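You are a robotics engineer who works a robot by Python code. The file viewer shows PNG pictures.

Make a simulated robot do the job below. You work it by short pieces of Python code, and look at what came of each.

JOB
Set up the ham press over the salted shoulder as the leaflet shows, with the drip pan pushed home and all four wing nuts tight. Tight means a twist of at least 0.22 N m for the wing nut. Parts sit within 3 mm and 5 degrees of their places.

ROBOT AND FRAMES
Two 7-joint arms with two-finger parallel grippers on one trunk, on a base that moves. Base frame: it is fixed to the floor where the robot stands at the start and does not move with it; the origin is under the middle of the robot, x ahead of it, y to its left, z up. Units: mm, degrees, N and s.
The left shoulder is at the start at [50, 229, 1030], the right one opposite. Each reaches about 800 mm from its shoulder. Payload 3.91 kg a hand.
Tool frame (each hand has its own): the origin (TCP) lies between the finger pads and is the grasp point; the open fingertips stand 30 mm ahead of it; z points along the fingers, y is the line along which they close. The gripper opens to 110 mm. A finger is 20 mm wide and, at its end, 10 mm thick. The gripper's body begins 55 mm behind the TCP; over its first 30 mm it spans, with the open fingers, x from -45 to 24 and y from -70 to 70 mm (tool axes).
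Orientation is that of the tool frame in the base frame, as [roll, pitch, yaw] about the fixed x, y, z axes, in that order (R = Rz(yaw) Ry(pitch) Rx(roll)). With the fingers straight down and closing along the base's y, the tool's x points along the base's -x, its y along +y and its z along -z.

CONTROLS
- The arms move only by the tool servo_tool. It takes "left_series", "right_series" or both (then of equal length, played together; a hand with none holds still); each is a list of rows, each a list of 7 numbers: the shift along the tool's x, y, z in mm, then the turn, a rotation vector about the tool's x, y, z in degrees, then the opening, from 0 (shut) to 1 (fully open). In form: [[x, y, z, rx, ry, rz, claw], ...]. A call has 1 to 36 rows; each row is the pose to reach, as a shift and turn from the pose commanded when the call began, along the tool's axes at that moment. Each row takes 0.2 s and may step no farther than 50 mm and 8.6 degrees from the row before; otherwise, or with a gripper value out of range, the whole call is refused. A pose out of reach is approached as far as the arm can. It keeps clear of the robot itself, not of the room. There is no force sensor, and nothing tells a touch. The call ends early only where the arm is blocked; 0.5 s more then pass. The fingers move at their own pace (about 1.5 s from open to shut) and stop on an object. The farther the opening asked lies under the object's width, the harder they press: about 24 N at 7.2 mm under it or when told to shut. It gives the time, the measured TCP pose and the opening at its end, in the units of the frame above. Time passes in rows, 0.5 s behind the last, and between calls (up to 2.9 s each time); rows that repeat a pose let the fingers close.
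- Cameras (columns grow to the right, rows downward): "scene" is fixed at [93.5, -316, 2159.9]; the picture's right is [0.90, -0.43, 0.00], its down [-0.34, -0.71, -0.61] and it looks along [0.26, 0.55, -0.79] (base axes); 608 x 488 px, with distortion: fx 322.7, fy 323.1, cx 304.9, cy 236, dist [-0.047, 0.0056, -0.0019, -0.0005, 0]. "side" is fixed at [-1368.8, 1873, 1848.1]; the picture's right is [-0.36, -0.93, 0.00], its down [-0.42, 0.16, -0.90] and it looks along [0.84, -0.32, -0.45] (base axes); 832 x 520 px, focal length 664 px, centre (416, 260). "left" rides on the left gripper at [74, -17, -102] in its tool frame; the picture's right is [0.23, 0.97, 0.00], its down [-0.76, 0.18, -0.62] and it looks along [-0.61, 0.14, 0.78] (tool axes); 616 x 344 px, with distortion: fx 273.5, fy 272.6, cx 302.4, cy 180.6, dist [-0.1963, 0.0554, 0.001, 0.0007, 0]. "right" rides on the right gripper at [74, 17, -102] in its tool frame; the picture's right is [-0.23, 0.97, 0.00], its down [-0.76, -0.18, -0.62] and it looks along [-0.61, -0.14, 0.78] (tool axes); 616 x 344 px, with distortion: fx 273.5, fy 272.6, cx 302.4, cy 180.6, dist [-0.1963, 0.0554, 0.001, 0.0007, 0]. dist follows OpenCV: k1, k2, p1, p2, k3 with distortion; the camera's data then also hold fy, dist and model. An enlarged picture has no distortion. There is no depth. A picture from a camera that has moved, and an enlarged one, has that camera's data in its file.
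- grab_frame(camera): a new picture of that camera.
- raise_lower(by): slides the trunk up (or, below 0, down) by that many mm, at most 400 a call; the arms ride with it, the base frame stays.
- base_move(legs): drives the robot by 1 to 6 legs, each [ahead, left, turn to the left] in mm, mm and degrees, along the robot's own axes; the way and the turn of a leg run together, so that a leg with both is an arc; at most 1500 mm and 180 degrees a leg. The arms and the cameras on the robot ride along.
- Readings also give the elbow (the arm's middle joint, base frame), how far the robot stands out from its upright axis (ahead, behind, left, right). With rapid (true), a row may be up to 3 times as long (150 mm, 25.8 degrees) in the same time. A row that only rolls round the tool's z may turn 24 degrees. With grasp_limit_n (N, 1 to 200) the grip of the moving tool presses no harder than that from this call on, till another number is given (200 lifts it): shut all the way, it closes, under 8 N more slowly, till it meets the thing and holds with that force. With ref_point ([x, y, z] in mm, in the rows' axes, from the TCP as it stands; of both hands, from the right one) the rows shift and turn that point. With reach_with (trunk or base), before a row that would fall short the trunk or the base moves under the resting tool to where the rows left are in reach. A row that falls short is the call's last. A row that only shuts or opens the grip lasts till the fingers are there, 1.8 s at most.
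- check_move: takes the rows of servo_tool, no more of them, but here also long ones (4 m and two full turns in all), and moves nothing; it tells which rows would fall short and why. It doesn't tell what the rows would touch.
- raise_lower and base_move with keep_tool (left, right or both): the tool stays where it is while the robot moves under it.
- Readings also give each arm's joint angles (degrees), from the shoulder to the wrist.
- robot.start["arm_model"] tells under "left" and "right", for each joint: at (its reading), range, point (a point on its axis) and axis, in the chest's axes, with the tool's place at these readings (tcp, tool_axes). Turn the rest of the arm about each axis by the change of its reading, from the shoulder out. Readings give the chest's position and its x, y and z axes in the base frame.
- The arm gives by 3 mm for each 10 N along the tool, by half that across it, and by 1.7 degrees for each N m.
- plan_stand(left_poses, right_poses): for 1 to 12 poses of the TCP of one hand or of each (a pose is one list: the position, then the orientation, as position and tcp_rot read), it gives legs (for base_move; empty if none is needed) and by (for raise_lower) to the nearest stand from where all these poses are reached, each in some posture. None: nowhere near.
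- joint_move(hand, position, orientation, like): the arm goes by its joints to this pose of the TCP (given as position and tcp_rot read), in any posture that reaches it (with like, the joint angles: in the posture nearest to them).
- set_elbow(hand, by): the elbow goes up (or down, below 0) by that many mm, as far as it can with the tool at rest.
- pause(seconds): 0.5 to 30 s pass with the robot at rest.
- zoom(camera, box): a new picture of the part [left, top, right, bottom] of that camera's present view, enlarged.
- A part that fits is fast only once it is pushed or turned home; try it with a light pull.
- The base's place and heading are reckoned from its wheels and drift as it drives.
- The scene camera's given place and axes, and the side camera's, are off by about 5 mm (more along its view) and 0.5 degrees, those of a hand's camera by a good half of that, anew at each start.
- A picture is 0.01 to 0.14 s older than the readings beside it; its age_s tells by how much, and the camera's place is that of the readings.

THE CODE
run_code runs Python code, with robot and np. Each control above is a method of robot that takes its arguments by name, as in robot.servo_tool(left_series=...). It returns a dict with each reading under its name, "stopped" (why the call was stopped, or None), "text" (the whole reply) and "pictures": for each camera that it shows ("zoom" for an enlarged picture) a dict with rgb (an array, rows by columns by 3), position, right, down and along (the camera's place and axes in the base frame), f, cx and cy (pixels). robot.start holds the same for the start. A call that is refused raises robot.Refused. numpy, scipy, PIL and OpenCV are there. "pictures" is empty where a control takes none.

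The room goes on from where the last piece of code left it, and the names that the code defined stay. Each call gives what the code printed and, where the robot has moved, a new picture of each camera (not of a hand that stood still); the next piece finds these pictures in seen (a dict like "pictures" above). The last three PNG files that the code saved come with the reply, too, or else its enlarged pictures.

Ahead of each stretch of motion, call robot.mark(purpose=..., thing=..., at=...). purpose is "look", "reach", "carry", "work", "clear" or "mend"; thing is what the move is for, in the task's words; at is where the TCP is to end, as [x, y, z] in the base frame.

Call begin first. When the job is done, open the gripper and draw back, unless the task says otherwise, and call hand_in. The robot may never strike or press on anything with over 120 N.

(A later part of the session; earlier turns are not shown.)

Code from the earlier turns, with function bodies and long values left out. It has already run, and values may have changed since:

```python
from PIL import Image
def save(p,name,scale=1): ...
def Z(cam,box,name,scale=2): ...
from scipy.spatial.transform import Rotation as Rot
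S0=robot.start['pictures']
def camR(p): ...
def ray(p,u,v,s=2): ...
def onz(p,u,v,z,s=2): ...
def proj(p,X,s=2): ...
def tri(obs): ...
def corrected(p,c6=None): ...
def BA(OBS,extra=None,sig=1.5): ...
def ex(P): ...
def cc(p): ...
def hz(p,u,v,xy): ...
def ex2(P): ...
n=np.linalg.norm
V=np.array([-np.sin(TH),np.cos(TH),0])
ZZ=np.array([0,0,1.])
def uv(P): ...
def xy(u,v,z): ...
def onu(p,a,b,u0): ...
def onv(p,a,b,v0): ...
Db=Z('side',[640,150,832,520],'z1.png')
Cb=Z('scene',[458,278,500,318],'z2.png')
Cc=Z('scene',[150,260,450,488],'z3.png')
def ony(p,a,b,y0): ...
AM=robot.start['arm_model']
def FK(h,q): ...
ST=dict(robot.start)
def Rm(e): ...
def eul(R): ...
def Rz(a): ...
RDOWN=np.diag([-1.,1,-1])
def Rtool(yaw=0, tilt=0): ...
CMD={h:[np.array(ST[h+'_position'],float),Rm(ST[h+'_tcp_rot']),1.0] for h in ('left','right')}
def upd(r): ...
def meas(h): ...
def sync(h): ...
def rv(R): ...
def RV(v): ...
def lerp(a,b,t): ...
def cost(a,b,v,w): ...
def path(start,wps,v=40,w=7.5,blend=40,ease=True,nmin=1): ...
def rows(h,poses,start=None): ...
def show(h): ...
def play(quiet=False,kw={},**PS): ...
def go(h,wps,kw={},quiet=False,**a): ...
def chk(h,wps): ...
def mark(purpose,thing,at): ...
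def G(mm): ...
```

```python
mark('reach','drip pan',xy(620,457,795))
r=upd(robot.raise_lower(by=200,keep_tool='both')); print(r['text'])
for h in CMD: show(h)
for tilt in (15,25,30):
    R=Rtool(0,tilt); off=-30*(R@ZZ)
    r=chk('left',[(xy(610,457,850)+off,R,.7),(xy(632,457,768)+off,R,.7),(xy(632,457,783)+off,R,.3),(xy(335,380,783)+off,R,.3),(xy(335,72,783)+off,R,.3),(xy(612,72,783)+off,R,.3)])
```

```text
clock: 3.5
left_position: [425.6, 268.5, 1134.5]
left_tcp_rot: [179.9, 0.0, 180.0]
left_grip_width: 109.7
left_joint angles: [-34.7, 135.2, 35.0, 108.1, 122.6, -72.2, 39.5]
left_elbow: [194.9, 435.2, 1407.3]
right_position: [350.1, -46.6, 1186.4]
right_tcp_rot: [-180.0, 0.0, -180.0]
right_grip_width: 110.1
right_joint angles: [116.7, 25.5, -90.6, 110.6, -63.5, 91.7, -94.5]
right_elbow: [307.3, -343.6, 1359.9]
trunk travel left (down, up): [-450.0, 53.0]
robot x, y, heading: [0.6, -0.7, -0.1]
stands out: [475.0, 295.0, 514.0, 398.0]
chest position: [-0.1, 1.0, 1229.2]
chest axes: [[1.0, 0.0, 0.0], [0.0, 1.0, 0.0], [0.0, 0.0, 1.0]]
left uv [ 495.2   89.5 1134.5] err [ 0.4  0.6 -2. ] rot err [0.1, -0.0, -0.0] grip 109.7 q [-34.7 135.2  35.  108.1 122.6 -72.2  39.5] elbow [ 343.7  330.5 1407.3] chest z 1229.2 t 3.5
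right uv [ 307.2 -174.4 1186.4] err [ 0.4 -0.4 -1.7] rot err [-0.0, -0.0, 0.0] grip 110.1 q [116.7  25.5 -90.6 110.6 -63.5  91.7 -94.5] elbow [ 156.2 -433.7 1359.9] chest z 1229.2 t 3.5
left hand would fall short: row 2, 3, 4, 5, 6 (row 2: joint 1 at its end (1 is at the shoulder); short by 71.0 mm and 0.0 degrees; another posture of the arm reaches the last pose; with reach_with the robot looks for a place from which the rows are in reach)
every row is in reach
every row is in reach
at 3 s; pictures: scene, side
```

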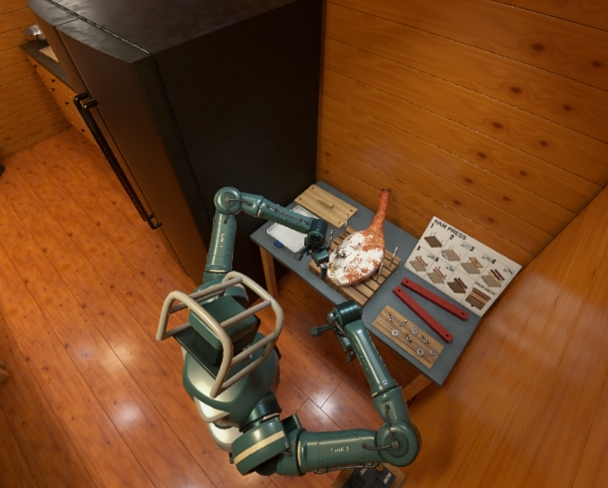

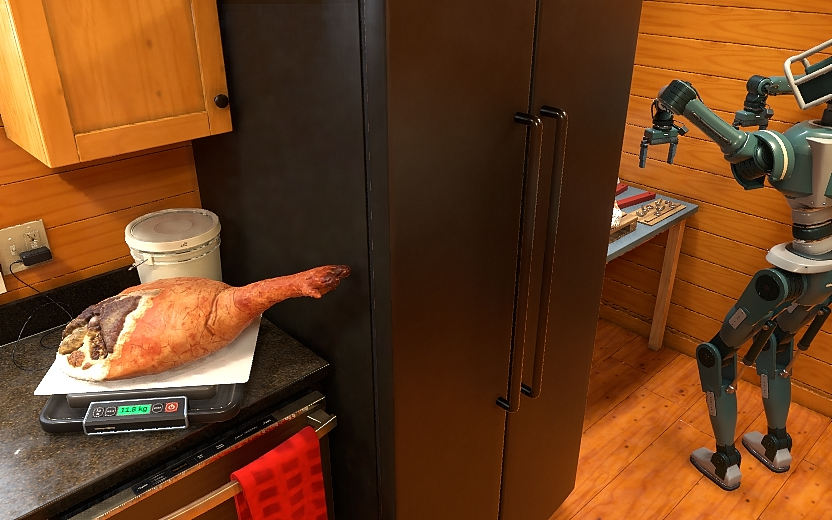

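```python
for h in CMD: CMD[h][0]=meas(h)[0]
RP=Rtool(0,30); zP=RP@ZZ
Ptab=xy(631,457.5,768.5)-30*zP
mark('reach','drip pan',Ptab)
r=go('left',[(Ptab-120*zP,RP,G(70)),(Ptab-50*zP,RP,G(70))],v=45,blend=90)
def F(cam,name=None,scale=2):
    p=robot.grab_frame(camera=cam)['pictures'][cam]; p['cam']=cam
    if name: save(p,name,scale)
    return p
_Z=Z
def Z(cam,box,name=None,scale=2):
    p=robot.zoom(camera=cam,box=[float(b) for b in box])['pictures']['zoom']; p['cam']=cam
    if name: save(p,name,scale)
    return p
L4=F('left','z1.png')
C4=Z('scene',[262,195,332,265],'z2.png')
```

```text
left uv [591.7 456.3 841.7] err [ 0.7 -1.2  3.9] rot err [-0.04, 0.09, -0.1] grip 70.0 q [  7.8  85.9 -47.7  76.9  83.4 -20.9  19. ] elbow [ 259.6  473.1 1196.8] chest z 1231.8 t 6.6
at 7 s; pictures: scene, left, side, z1.png, z2.png
```

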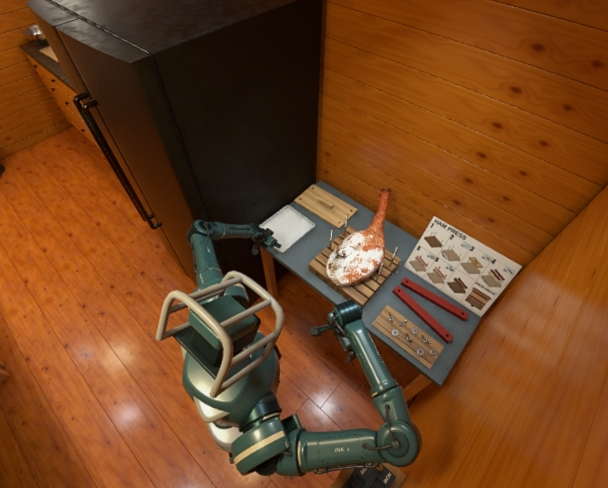

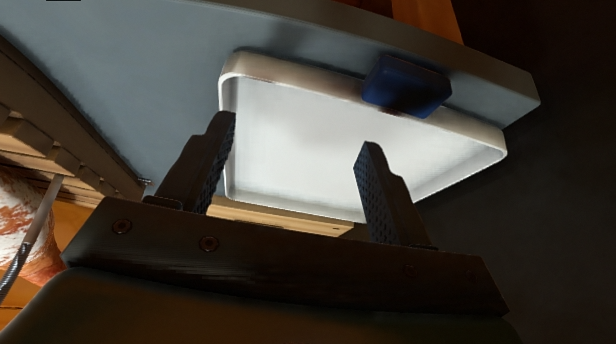

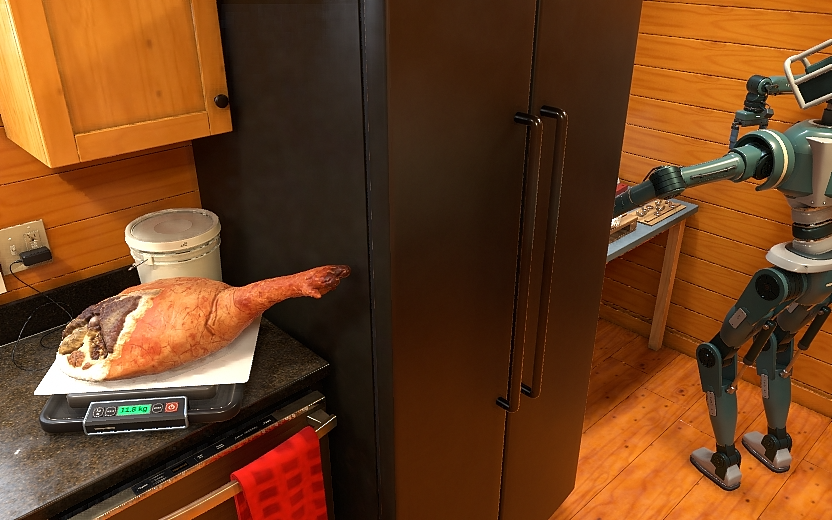

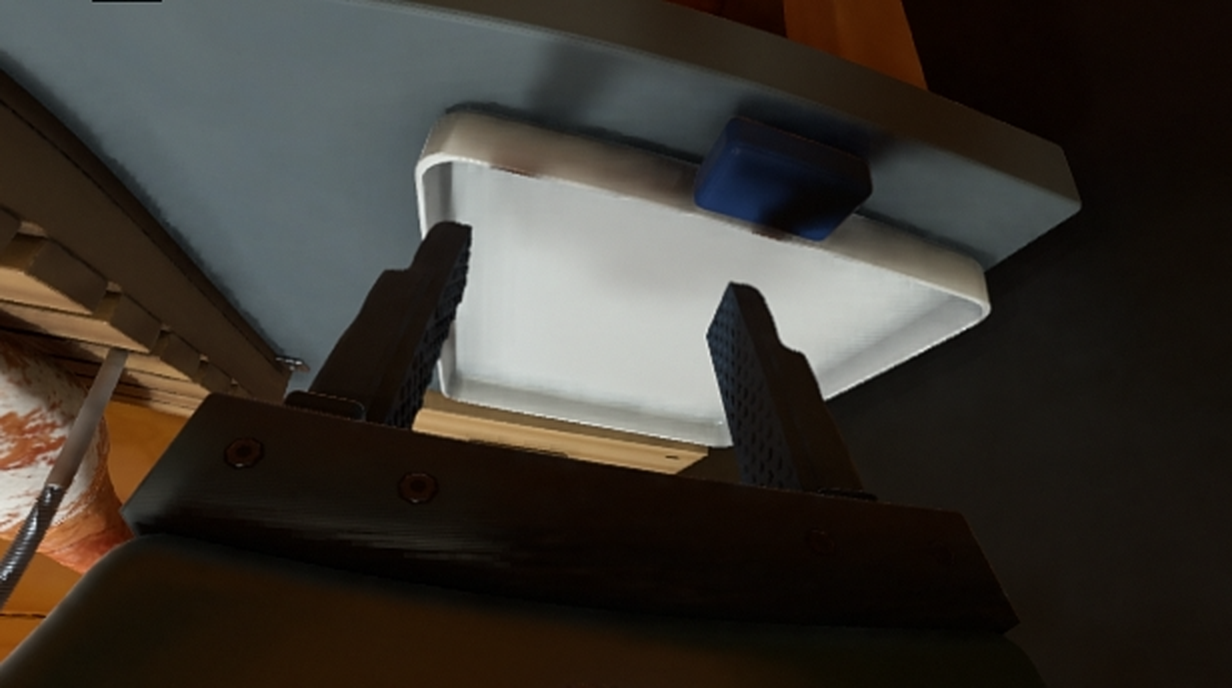

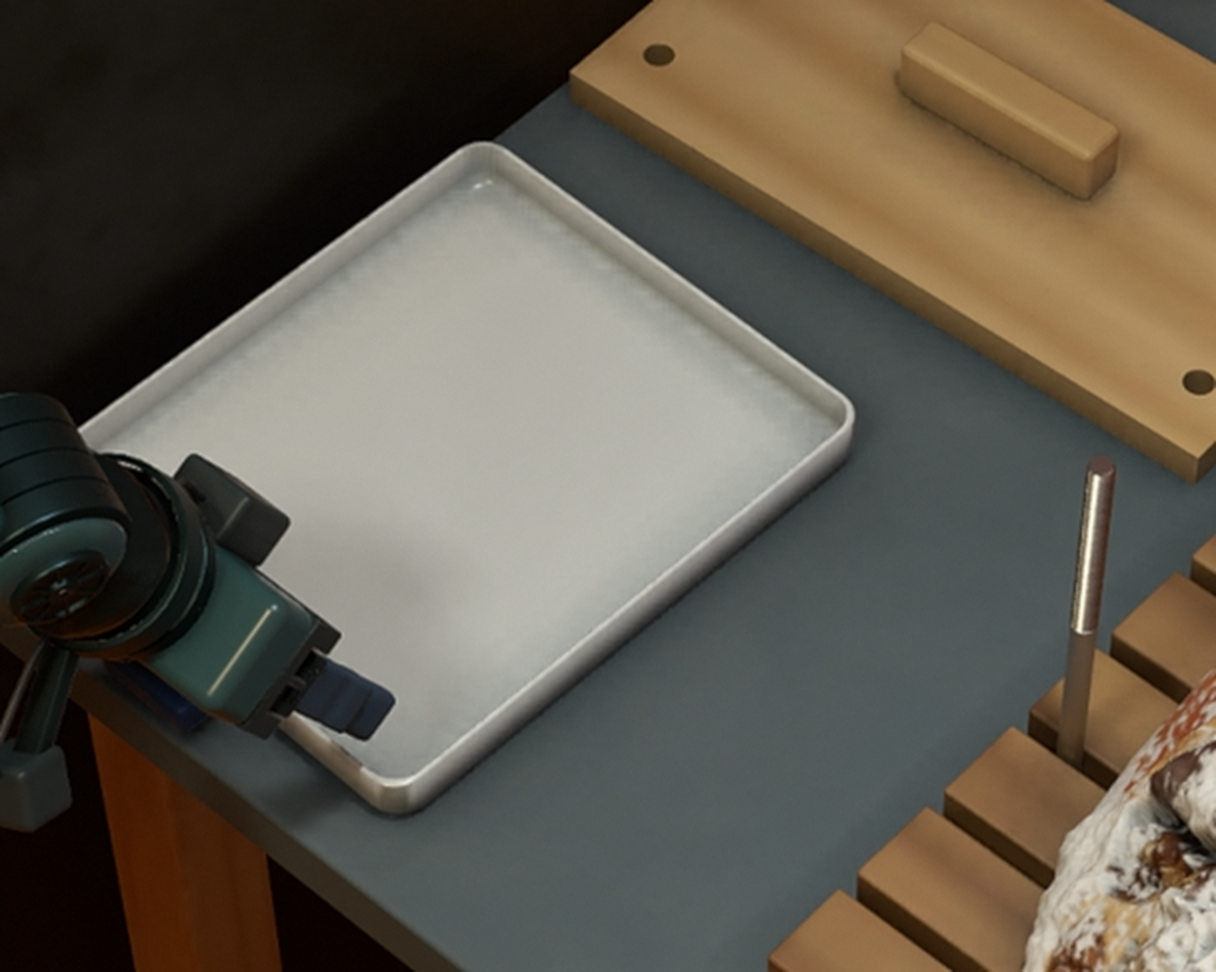

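```python
for nm,(a,b) in {'left1':(100,412),'left2':(455,152),'back1':(510,150),'back2':(840,393),'right1':(835,440),'right2':(425,772),'front':(365,768),'front2':(300,718)}.items(): print(nm,uv(onz(cc(C4),a,b,781.5)))
print('board',uv(onz(cc(C4),659,54,773.7)),uv(onz(cc(C4),1198,381,773.7)),'rod',uv(onz(cc(C4),1101,464,987.3)))
print('tab from L4',uv(onz(cc(L4),735,150,781)),uv(onz(cc(L4),871,185,781)),uv(onz(cc(L4),696,203,781)),uv(onz(cc(L4),822,239,781)))
print('table corner',uv(onz(cc(L4),1080,207,759.5)))
print(proj(cc(L4),xy(615,457,781)))
print({k:v for k,v in L4.items() if k!='rgb'}); print(r['text'])
save(S0['scene'],'z1.png'); C5=F('scene','z2.png')
```

```text
left1 [654.7 622.3 781.5]
left2 [851.4 616.  781.5]
back1 [867.7 599.7 781.5]
back2 [860.5 409.7 781.5]
right1 [840.8 395.1 781.5]
right2 [616.2 402.9 781.5]
front [602.3 420.9 781.5]
front2 [602.2 455.5 781.5]
board [956.3 596.4 773.7] [967.4 310.8 773.7] rod [762.9 213.4 987.3]
tab from L4 [578.  486.5 781. ] [575.6 528.7 781. ] [603.8 484.4 781. ] [605.  529.9 781. ]
table corner [572.  620.9 759.5]
[603.6 204.4]
{'position': array([276.8, 586.3, 892.1]), 'right': array([-0.5,  0.8, -0.1]), 'down': array([0.3, 0.3, 0.9]), 'along': array([ 0.8,  0.5, -0.4]), 'f': 273.5, 'cx': 302.4, 'cy': 180.6, 'fy': 272.6, 'dist': array([-0.2,  0.1,  0. ,  0. ,  0. ]), 'model': 'radial', 'age_s': 0.031, 'cam': 'left'}
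clock: 6.6
left_position: [377.7, 644.7, 841.7]
left_tcp_rot: [-180.0, 29.9, -158.1]
left_grip_width: 70.0
left_joint angles: [7.8, 85.9, -47.7, 76.9, 83.4, -20.9, 19.0]
left_elbow: [63.5, 535.9, 1196.8]
right_position: [349.4, -47.3, 1188.5]
right_tcp_rot: [179.9, 0.0, -180.0]
right_grip_width: 110.1
right_joint angles: [116.6, 25.5, -90.6, 110.7, -63.7, 91.6, -94.5]
right_elbow: [307.7, -345.8, 1357.4]
left joints allow a turn about the tool's z of: [190.0, -150.0]
trunk travel left (down, up): [-450.0, 53.0]
robot x, y, heading: [0.6, -0.7, -0.1]
stands out: [416.0, 295.0, 695.0, 398.0]
chest position: [0.9, -1.2, 1231.8]
chest axes: [[1.0, 0.0, 0.0001], [0.0, 1.0, 0.0], [-0.0001, 0.0, 1.0]]
at 7 s; pictures: z1.png, z2.png
```

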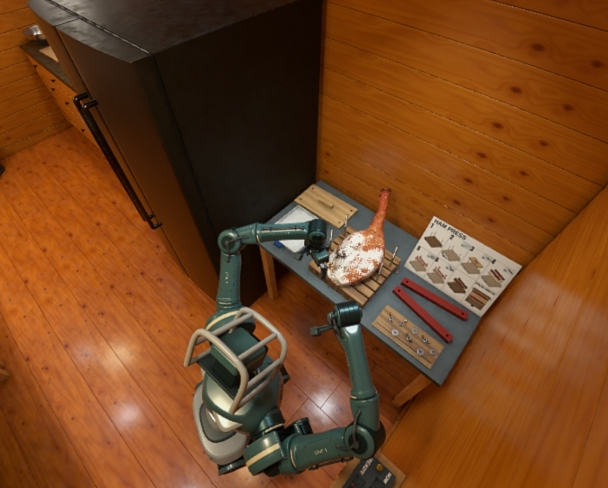

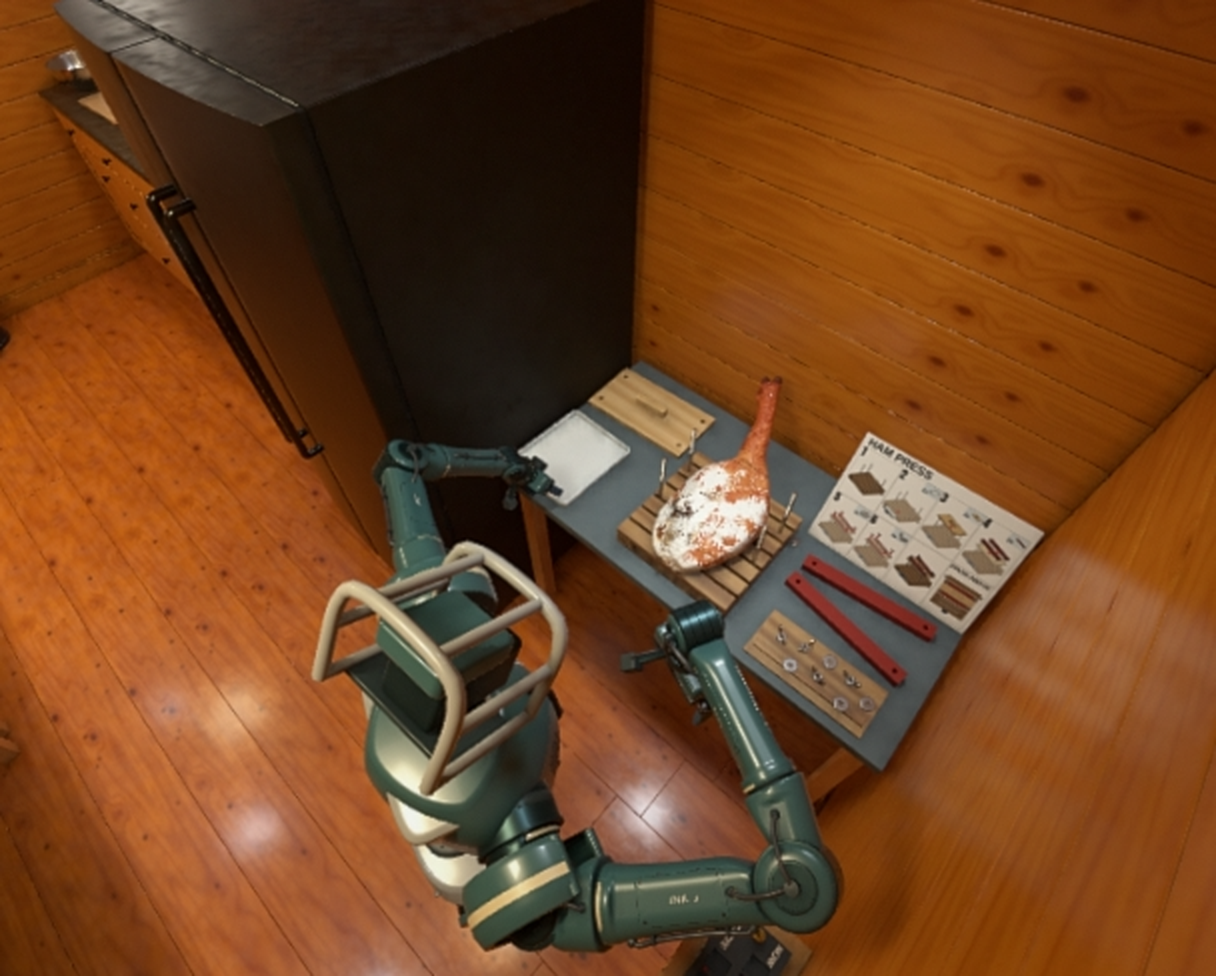

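```python
from PIL import ImageDraw
def overlay(p,polys,name,scale=2,col=(0,255,0),pts=None):
    im=Image.fromarray(np.array(p['rgb']).astype(np.uint8)); im=im.resize((im.width*scale,im.height*scale),Image.LANCZOS); d=ImageDraw.Draw(im); q=cc(p)
    for P in polys:
        P=np.array(P); 
        if len(P)<12: P=np.concatenate([np.linspace(P[i],P[i+1],8) for i in range(len(P)-1)])
        x=proj(q,P,scale); d.line([tuple(a) for a in x],fill=col,width=1)
    for P in (pts if pts is not None else []):
        a,b=proj(q,P,scale); d.line([(a-6,b),(a+6,b)],fill=(255,0,255)); d.line([(a,b-6),(a,b+6)],fill=(255,0,255))
    im.save(name)
def rrect(L,W,r,z):
    P=[]
    for (cx,cy,a0) in ((L-r,W/2-r,0),(r,W/2-r,90),(r,-W/2+r,180),(L-r,-W/2+r,270)):
        for a in np.radians(np.linspace(a0,a0+90,7)): P.append([cx+r*np.cos(a),cy+r*np.sin(a),z])
    P.append(P[0]); P=np.array(P); return np.concatenate([np.linspace(P[i],P[i+1],4) for i in range(len(P)-1)])
def rect(x0,x1,y0,y1,z): return np.array([[x0,y0,z],[x1,y0,z],[x1,y1,z],[x0,y1,z],[x0,y0,z]],float)
def panmodel(O,R): return [O+P@R.T for P in (rrect(263,220,13,22),rrect(263,220,13,0),rect(-29,0,-23,23,21),rect(-29,0,-23,23,7))]
L5=Z('left',[330,35,470,135]); L6=Z('left',[190,30,530,230])
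Opan=xy(602,513.3,759.5); Rpan=Rz(22-1.9)
overlay(L5,panmodel(Opan,Rpan),'z1.png'); overlay(L6,panmodel(Opan,Rpan),'z2.png'); overlay(C4,panmodel(Opan,Rpan),'z3.png')
```

```text
at 7 s; pictures: z1.png, z2.png, z3.png
```

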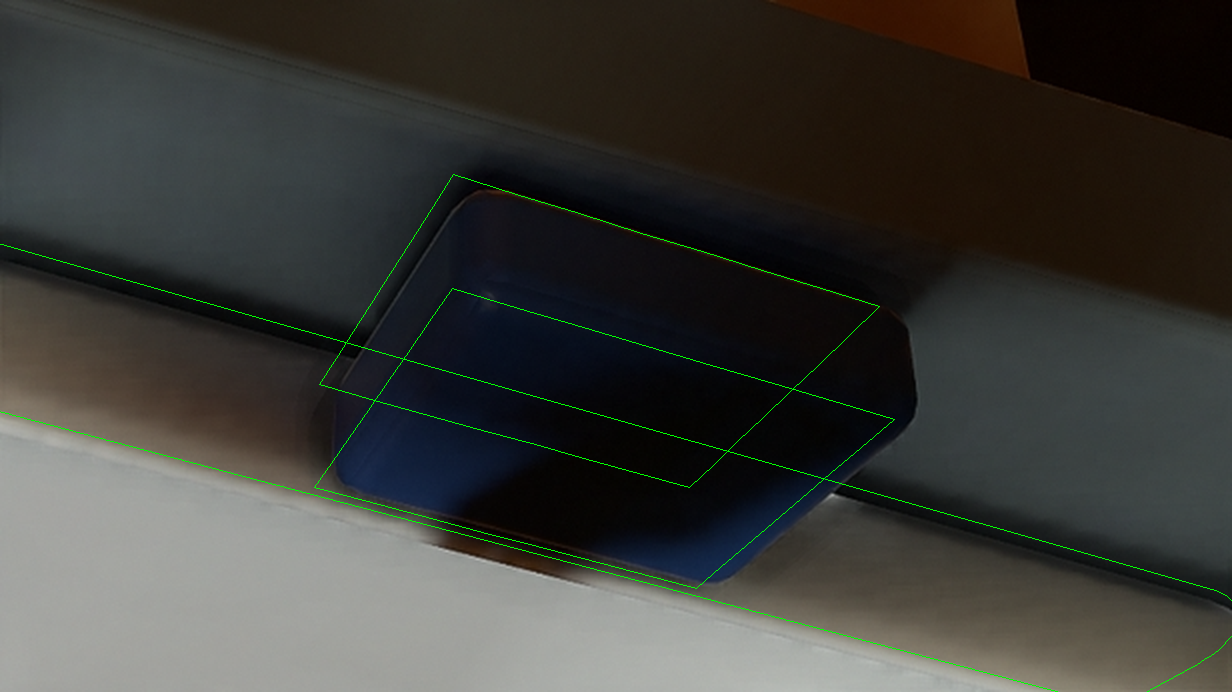

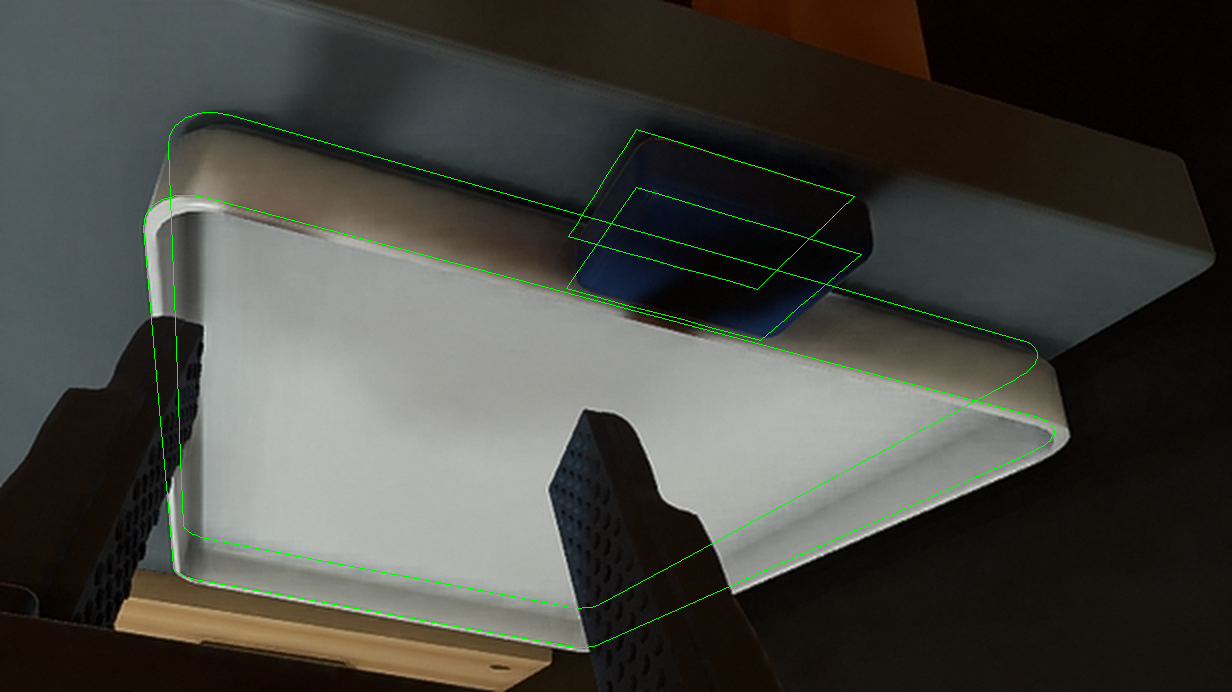

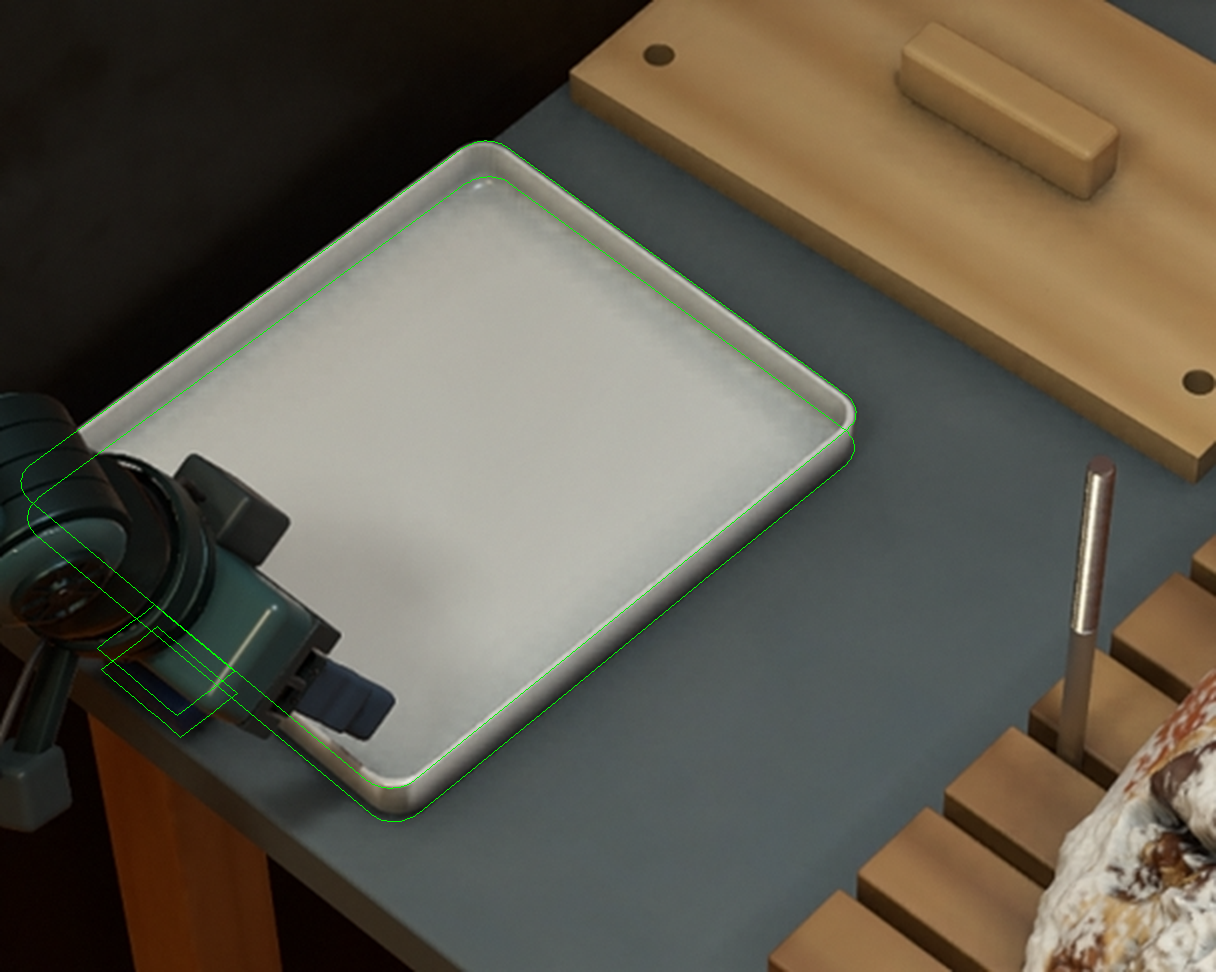

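```python
sync('left')
RP=Rtool(-1.9,30); zP=RP@ZZ
Ptab=xy(589.5,515.3,768.3)-30*zP
mark('reach','drip pan',Ptab)
chk('left',[(Ptab-40*zP,RP,G(70)),(Ptab,RP,G(70))])
r=go('left',[(Ptab-38*zP,RP,G(70)),(Ptab,RP,G(70))],v=25,blend=20)
L7=F('left','z1.png'); L8=Z('left',[200,70,400,200],'z2.png')
```

```text
every row is in reach
left uv [574.4 515.6 792.5] err [-0.1 -0.2 -1.8] rot err [-0.12, 0.06, -0.05] grip 70.0 q [  3.2  78.8 -46.7  59.7 120.6 -18.3 -25.2] elbow [ 260.5  464.8 1157.7] chest z 1231.8 t 8.5
at 8 s; pictures: scene, left, side, z1.png, z2.png
```

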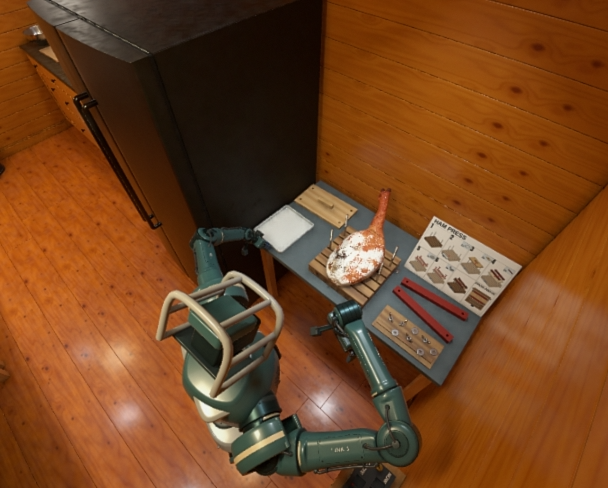

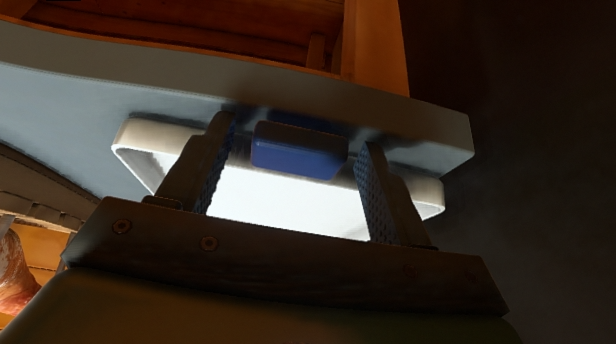

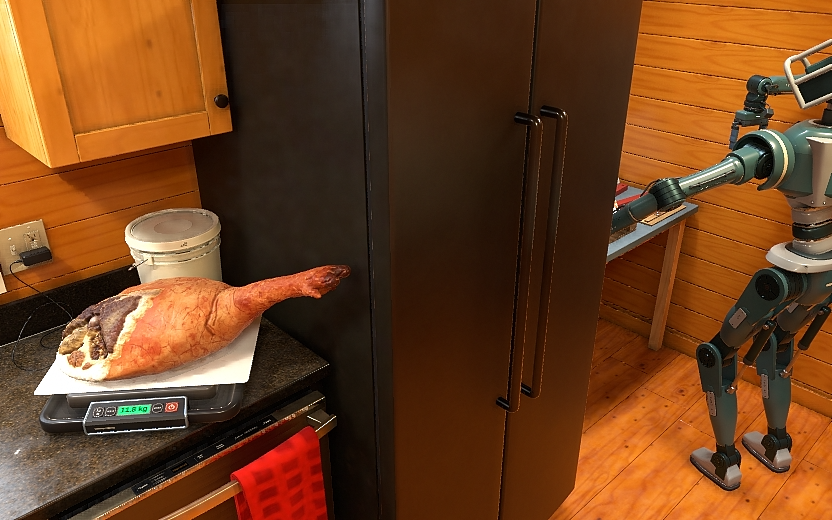

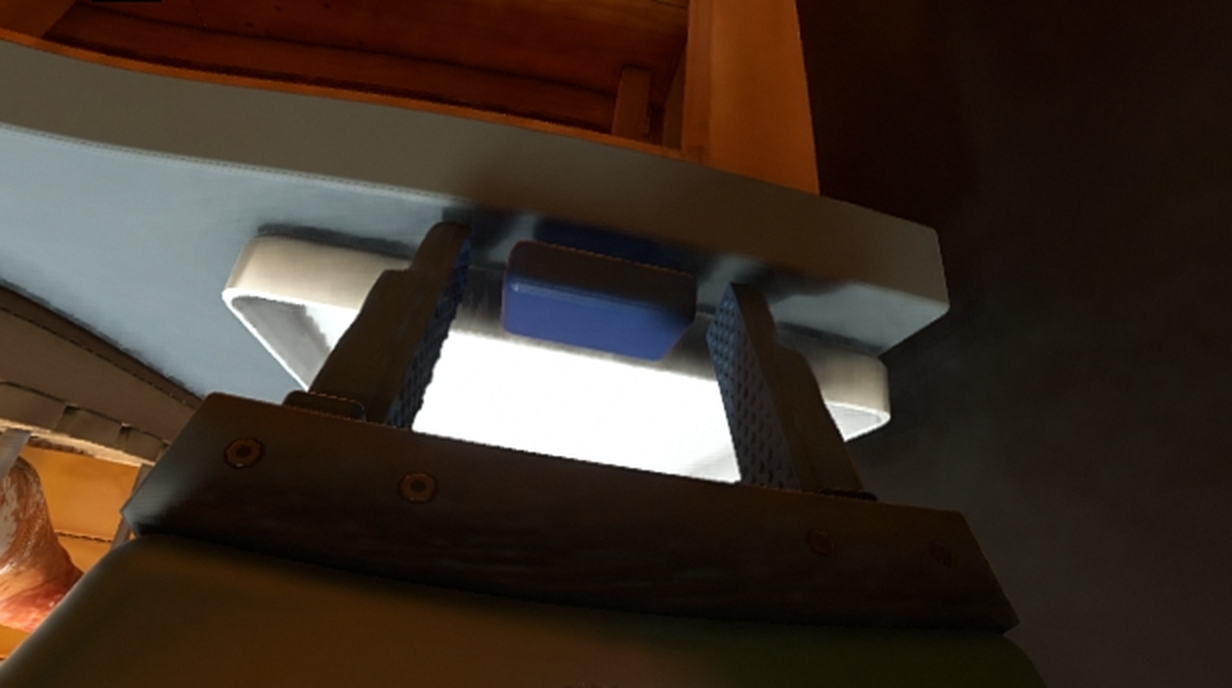

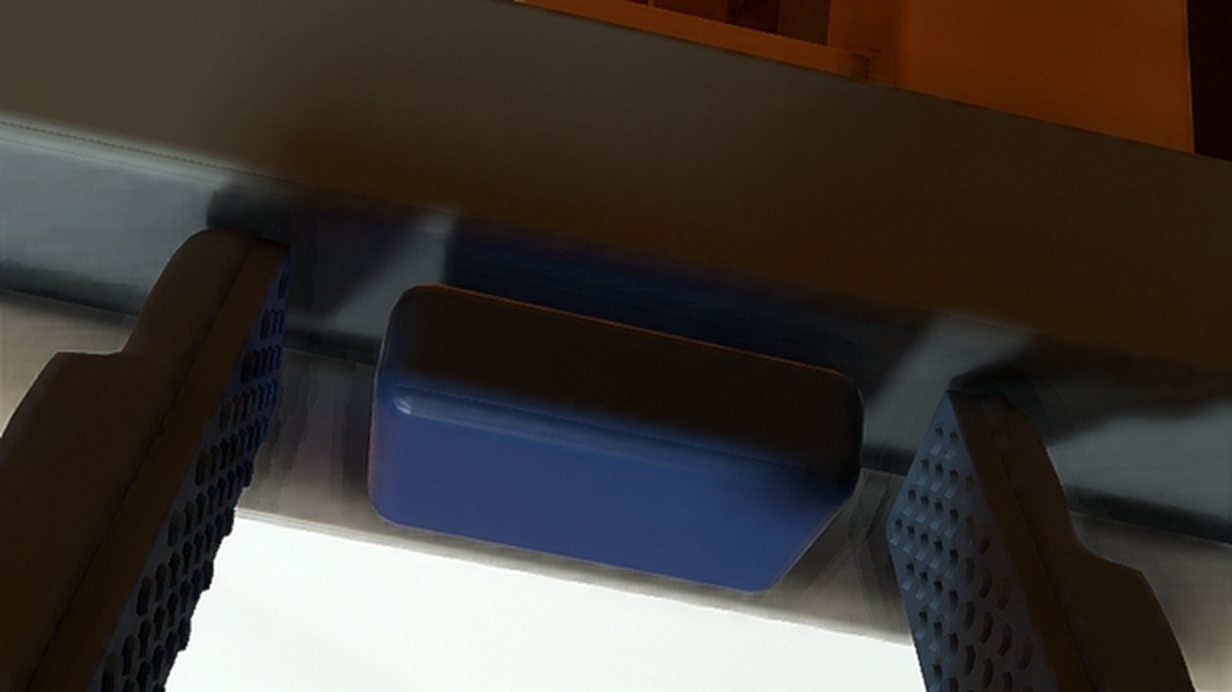

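```python
def grip(h,g,**kw): return play(kw=kw,**{h:[[CMD[h][0],CMD[h][1],g]]})
grip('left',0)
Pg,Rg=meas('left')
L9=Z('left',[200,70,400,200]); C6=Z('scene',[250,195,330,265])
mark('carry','drip pan',xy(605,72.5,807))
go('left',[(CMD['left'][0]+[0,0,16]-8*V,CMD['left'][1],0)],v=8)
L10=Z('left',[200,70,400,200]); C7=Z('scene',[250,195,330,265])
Opan=xy(602.5,515,759.5)
panT=(Rg.T@(Opan-Pg),Rg.T@Rpan)
def held(h,T): P,R=meas(h); return P+R@T[0],R@T[1]
overlay(C7,panmodel(*held('left',panT)),'z1.png'); save(L9,'z2.png',2); save(L10,'z3.png',2)
```

```text
left uv [574.3 515.8 792.9] err [-0.3  0.  -1.4] rot err [-0.03, 0.09, 0.0] grip 47.6 q [  3.1  78.9 -46.6  59.8 120.7 -18.3 -25.2] elbow [ 259.8  466.6 1156.3] chest z 1231.8 t 9.6
left uv [574.8 507.4 807. ] err [ 0.3 -0.4 -3.3] rot err [-0.05, -0.12, 0.15] grip 47.6 q [  3.3  82.4 -48.7  64.8 117.7 -16.5 -18.9] elbow [ 261.3  472.2 1176.9] chest z 1231.8 t 11.4
at 11 s; pictures: scene, left, side, z1.png, z2.png, z3.png
```

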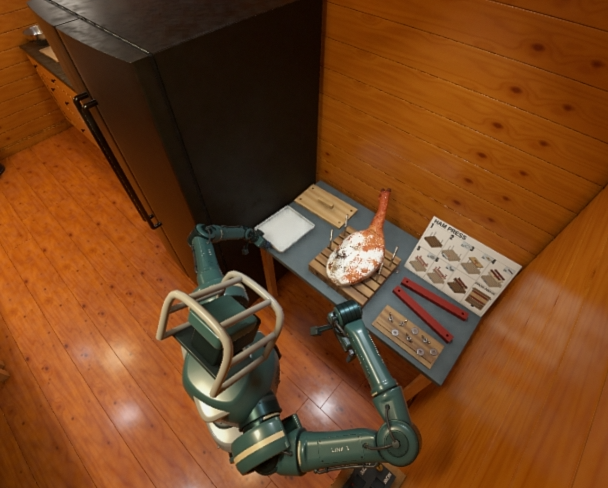

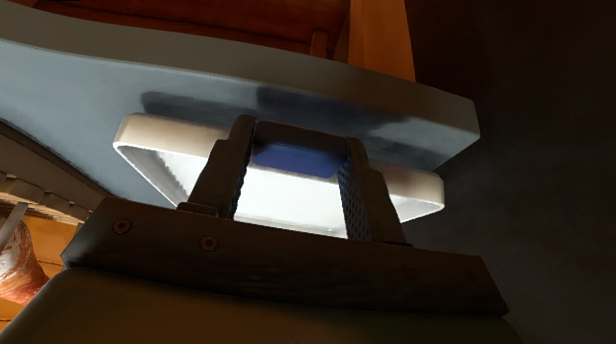

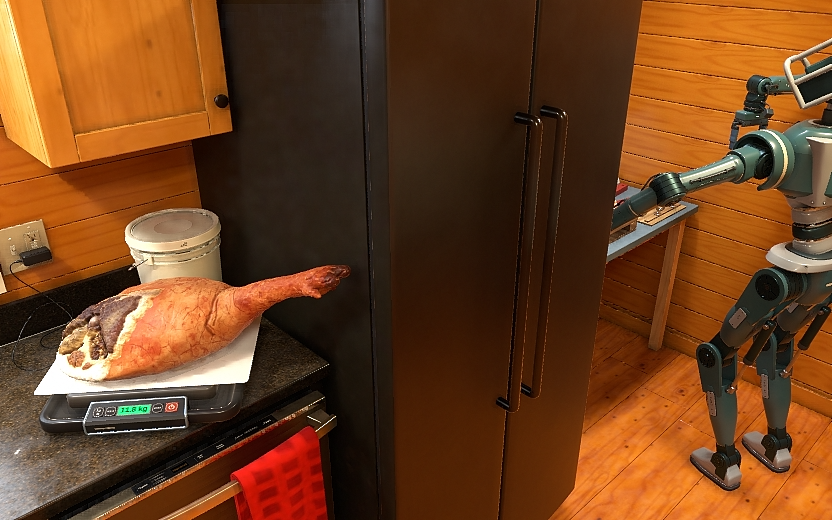

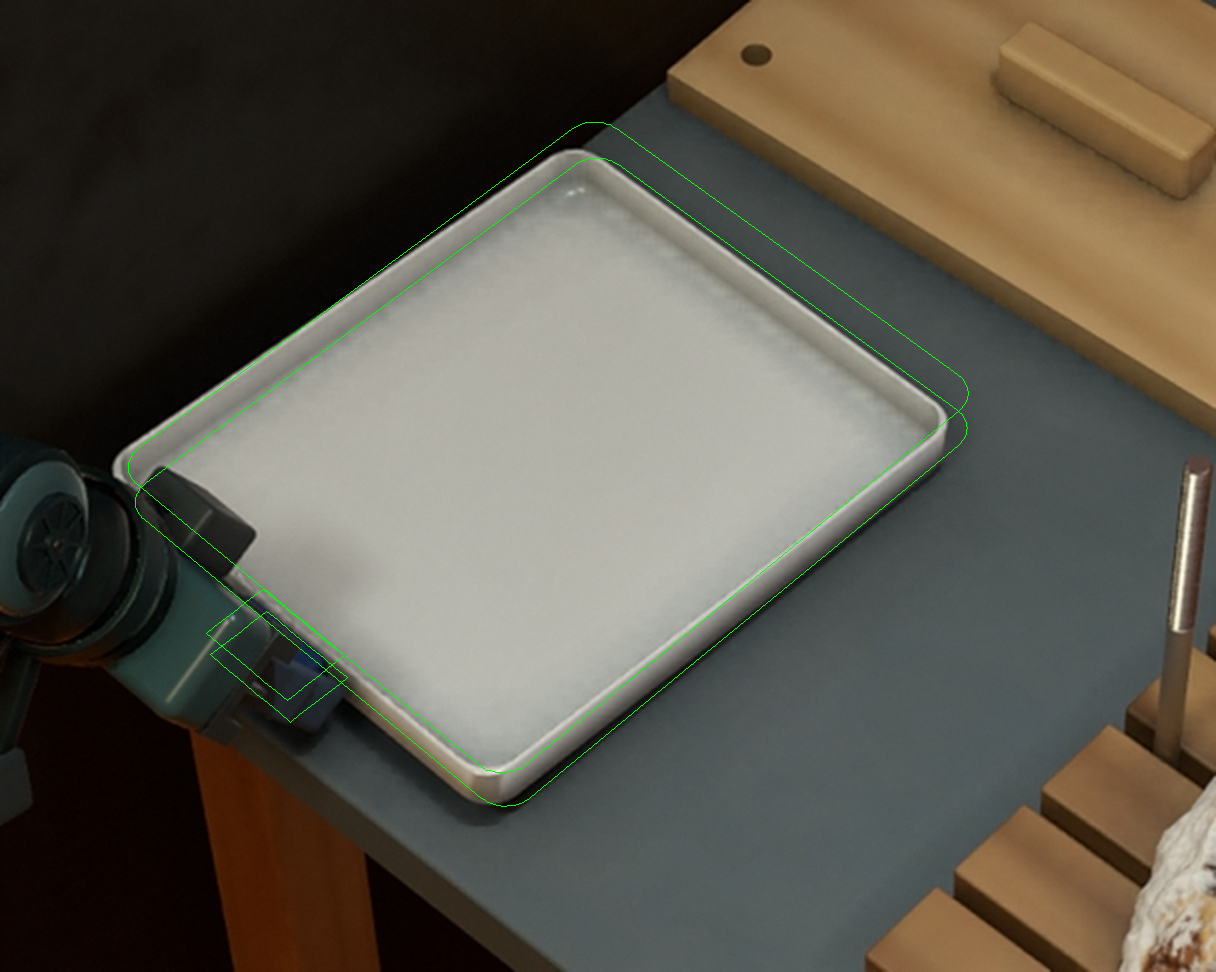

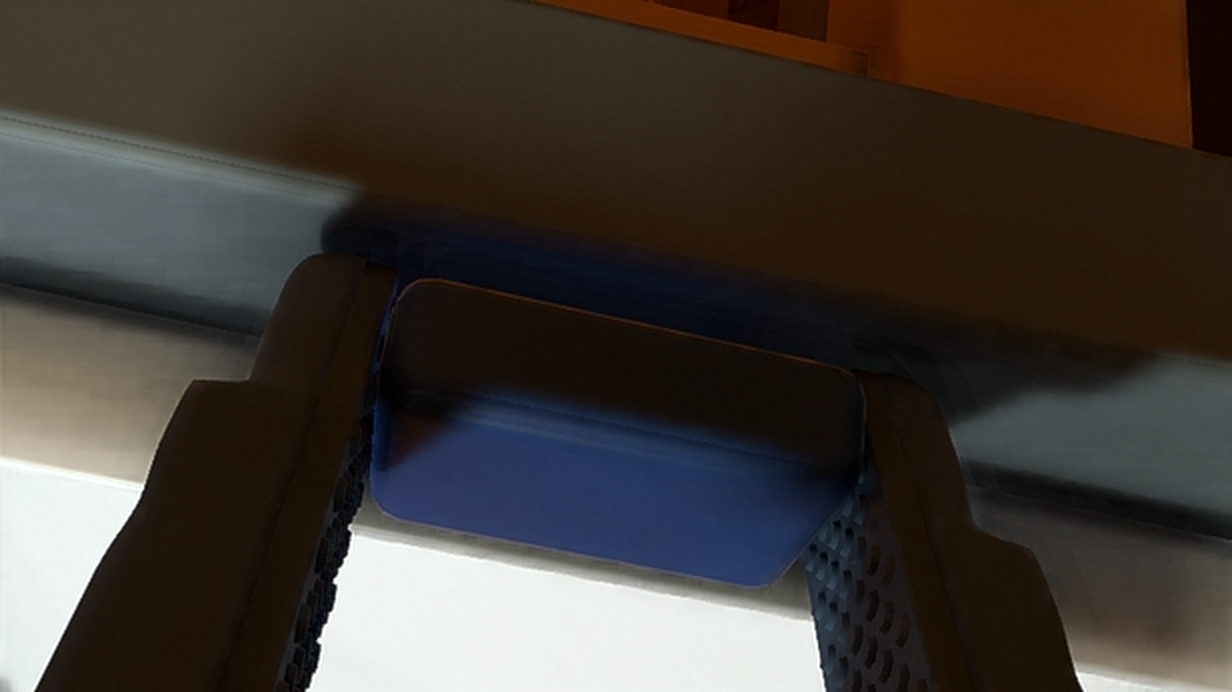

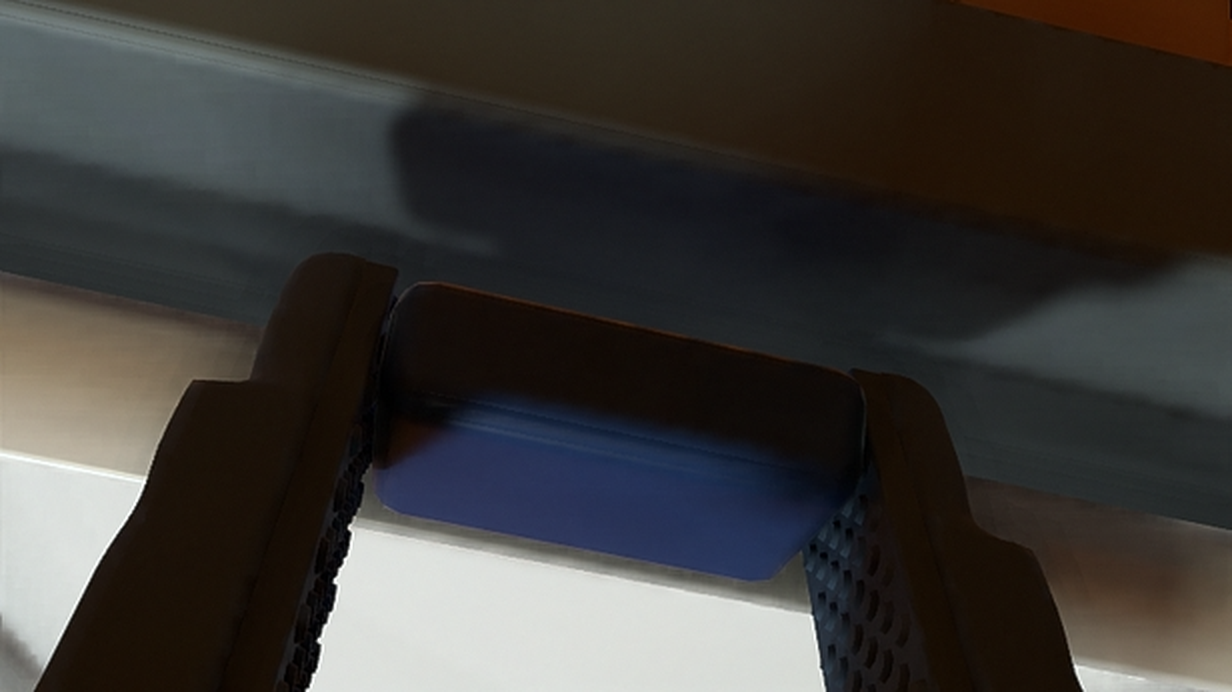

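```python
from scipy.ndimage import map_coordinates, gaussian_filter
def gray(p): return np.array(p['rgb']).astype(float).mean(2)
def edge_pts(p,P,rng=6,sign=0,chan=None,sig=0.7):
    # P: 3D polyline; returns measured edge points (native px) along normals
    q=cc(p); x=proj(q,P,1); g=gaussian_filter(gray(p) if chan is None else chan,sig); t=np.gradient(x,axis=0); t/=n(t,axis=1)[:,None]+1e-9; nn=np.c_[-t[:,1],t[:,0]]
    s=np.arange(-rng,rng+.01,.25); out=[]
    for a,b in zip(x,nn):
        c=a+s[:,None]*b; pr=map_coordinates(g,[c[:,1]-.5,c[:,0]-.5],order=1,mode='nearest'); d=np.gradient(pr); d=np.abs(d) if sign==0 else d*sign
        k=np.argmax(d); out.append(np.r_[a+s[k]*b,d[k]*4,b])
    return np.array(out)
for p in (C6,C7):
    print('---')
    for nm,A,B in (('left',(640,622),(840,616)),('back',(866,590),(861,420))):
        P=np.linspace(xy(*A,781.5),xy(*B,781.5),7)
        for sg in (1,):
            e=edge_pts(p,P,rng=14,sign=sg); print(nm,[uv(onz(cc(p),a[0],a[1],781.5,1))[:2].round(1).tolist() for a in e])
overlay(C6,panmodel(Opan,Rpan),'z1.png')
R3=Z('right',[520,20,616,200],'z2.png')
```

```text
---
left [[641.4, 627.5], [674.9, 626.8], [708.3, 625.9], [741.6, 624.4], [775.0, 623.5], [808.4, 622.5], [841.6, 621.0]]
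back [[862.5, 589.0], [861.7, 560.7], [860.6, 532.4], [859.8, 504.1], [858.8, 475.7], [857.7, 447.4], [856.9, 419.1]]
---
left [[641.8, 628.8], [674.8, 626.3], [707.8, 624.2], [740.9, 622.0], [773.9, 619.7], [806.8, 617.5], [839.8, 615.2]]
back [[861.8, 588.8], [861.0, 560.6], [859.9, 532.2], [859.4, 504.0], [858.5, 475.7], [857.5, 447.3], [856.5, 419.0]]
at 11 s; pictures: z1.png, z2.png
```

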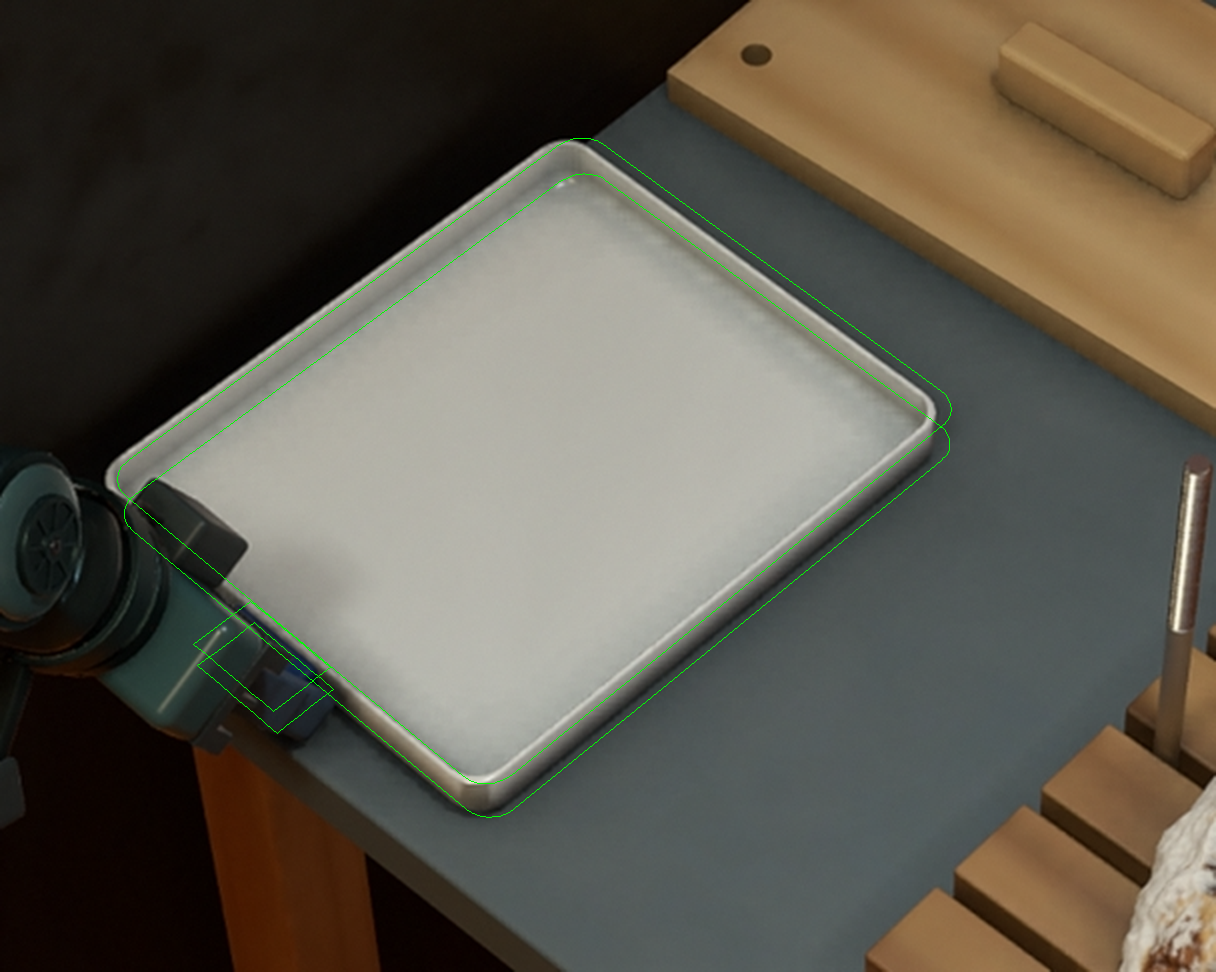

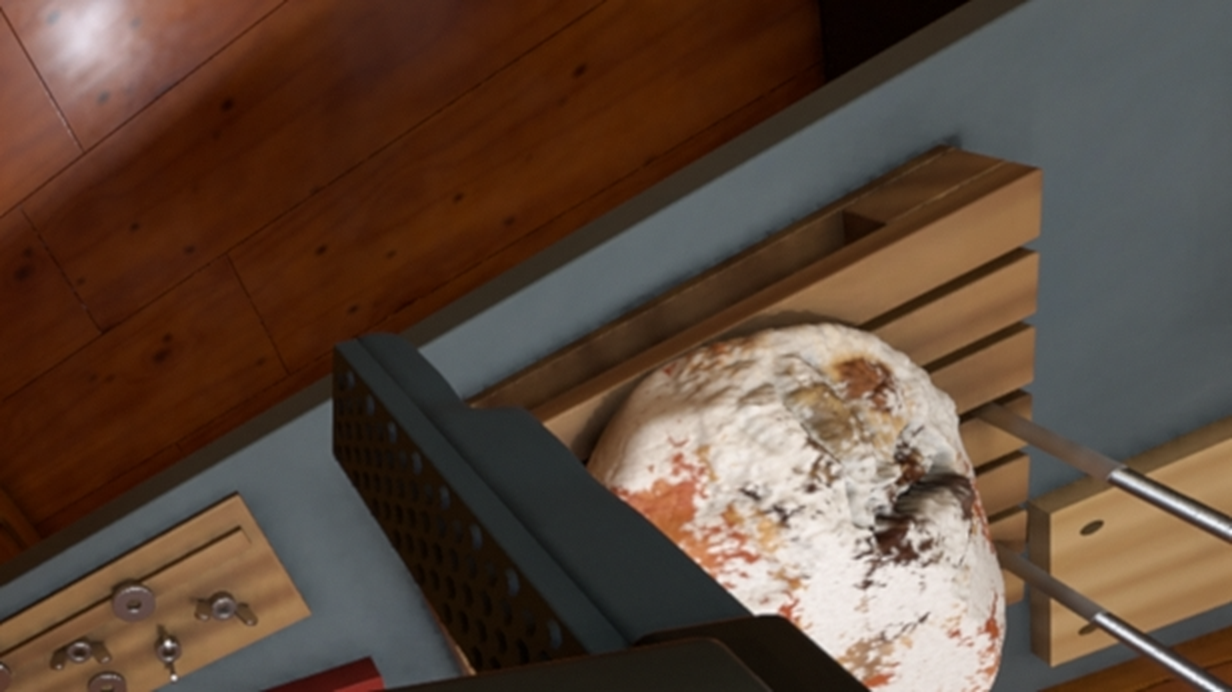

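```python
def about(pose,C,R): return [C+R@(pose[0]-C),R@pose[1],pose[2]]
Ct=CMD['left'][0]+24*(CMD['left'][1]@ZZ)
go('left',[about(CMD['left'],Ct,RV(-5*V))],w=2.5)
C8=Z('scene',[250,195,330,265],'z1.png'); L11=Z('left',[200,70,400,200],'z2.png')
for p in (C8,):
    for nm,A,B in (('left',(640,622),(840,616)),('back',(866,590),(861,420))):
        P=np.linspace(xy(*A,781.5),xy(*B,781.5),7)
        e=edge_pts(p,P,rng=20,sign=1); print(nm,[uv(onz(cc(p),a[0],a[1],781.5,1))[:2].round(1).tolist() for a in e])
```

```text
left uv [572.8 509.1 806.3] err [ 0.1  1.3 -2.9] rot err [-0.08, -0.03, 0.25] grip 47.7 q [ -5.3  82.6 -42.4  66.3 130.6  -9.7 -31.4] elbow [ 254.   474.8 1178.2] chest z 1231.8 t 12.6
left [[641.9, 629.5], [675.0, 627.3], [708.0, 624.9], [741.1, 622.7], [774.1, 620.5], [807.0, 618.0], [840.0, 616.0]]
back [[862.8, 589.1], [861.7, 560.7], [860.9, 532.4], [859.8, 504.1], [858.8, 475.7], [857.7, 447.4], [856.9, 419.1]]
at 13 s; pictures: scene, left, side, z1.png, z2.png
```

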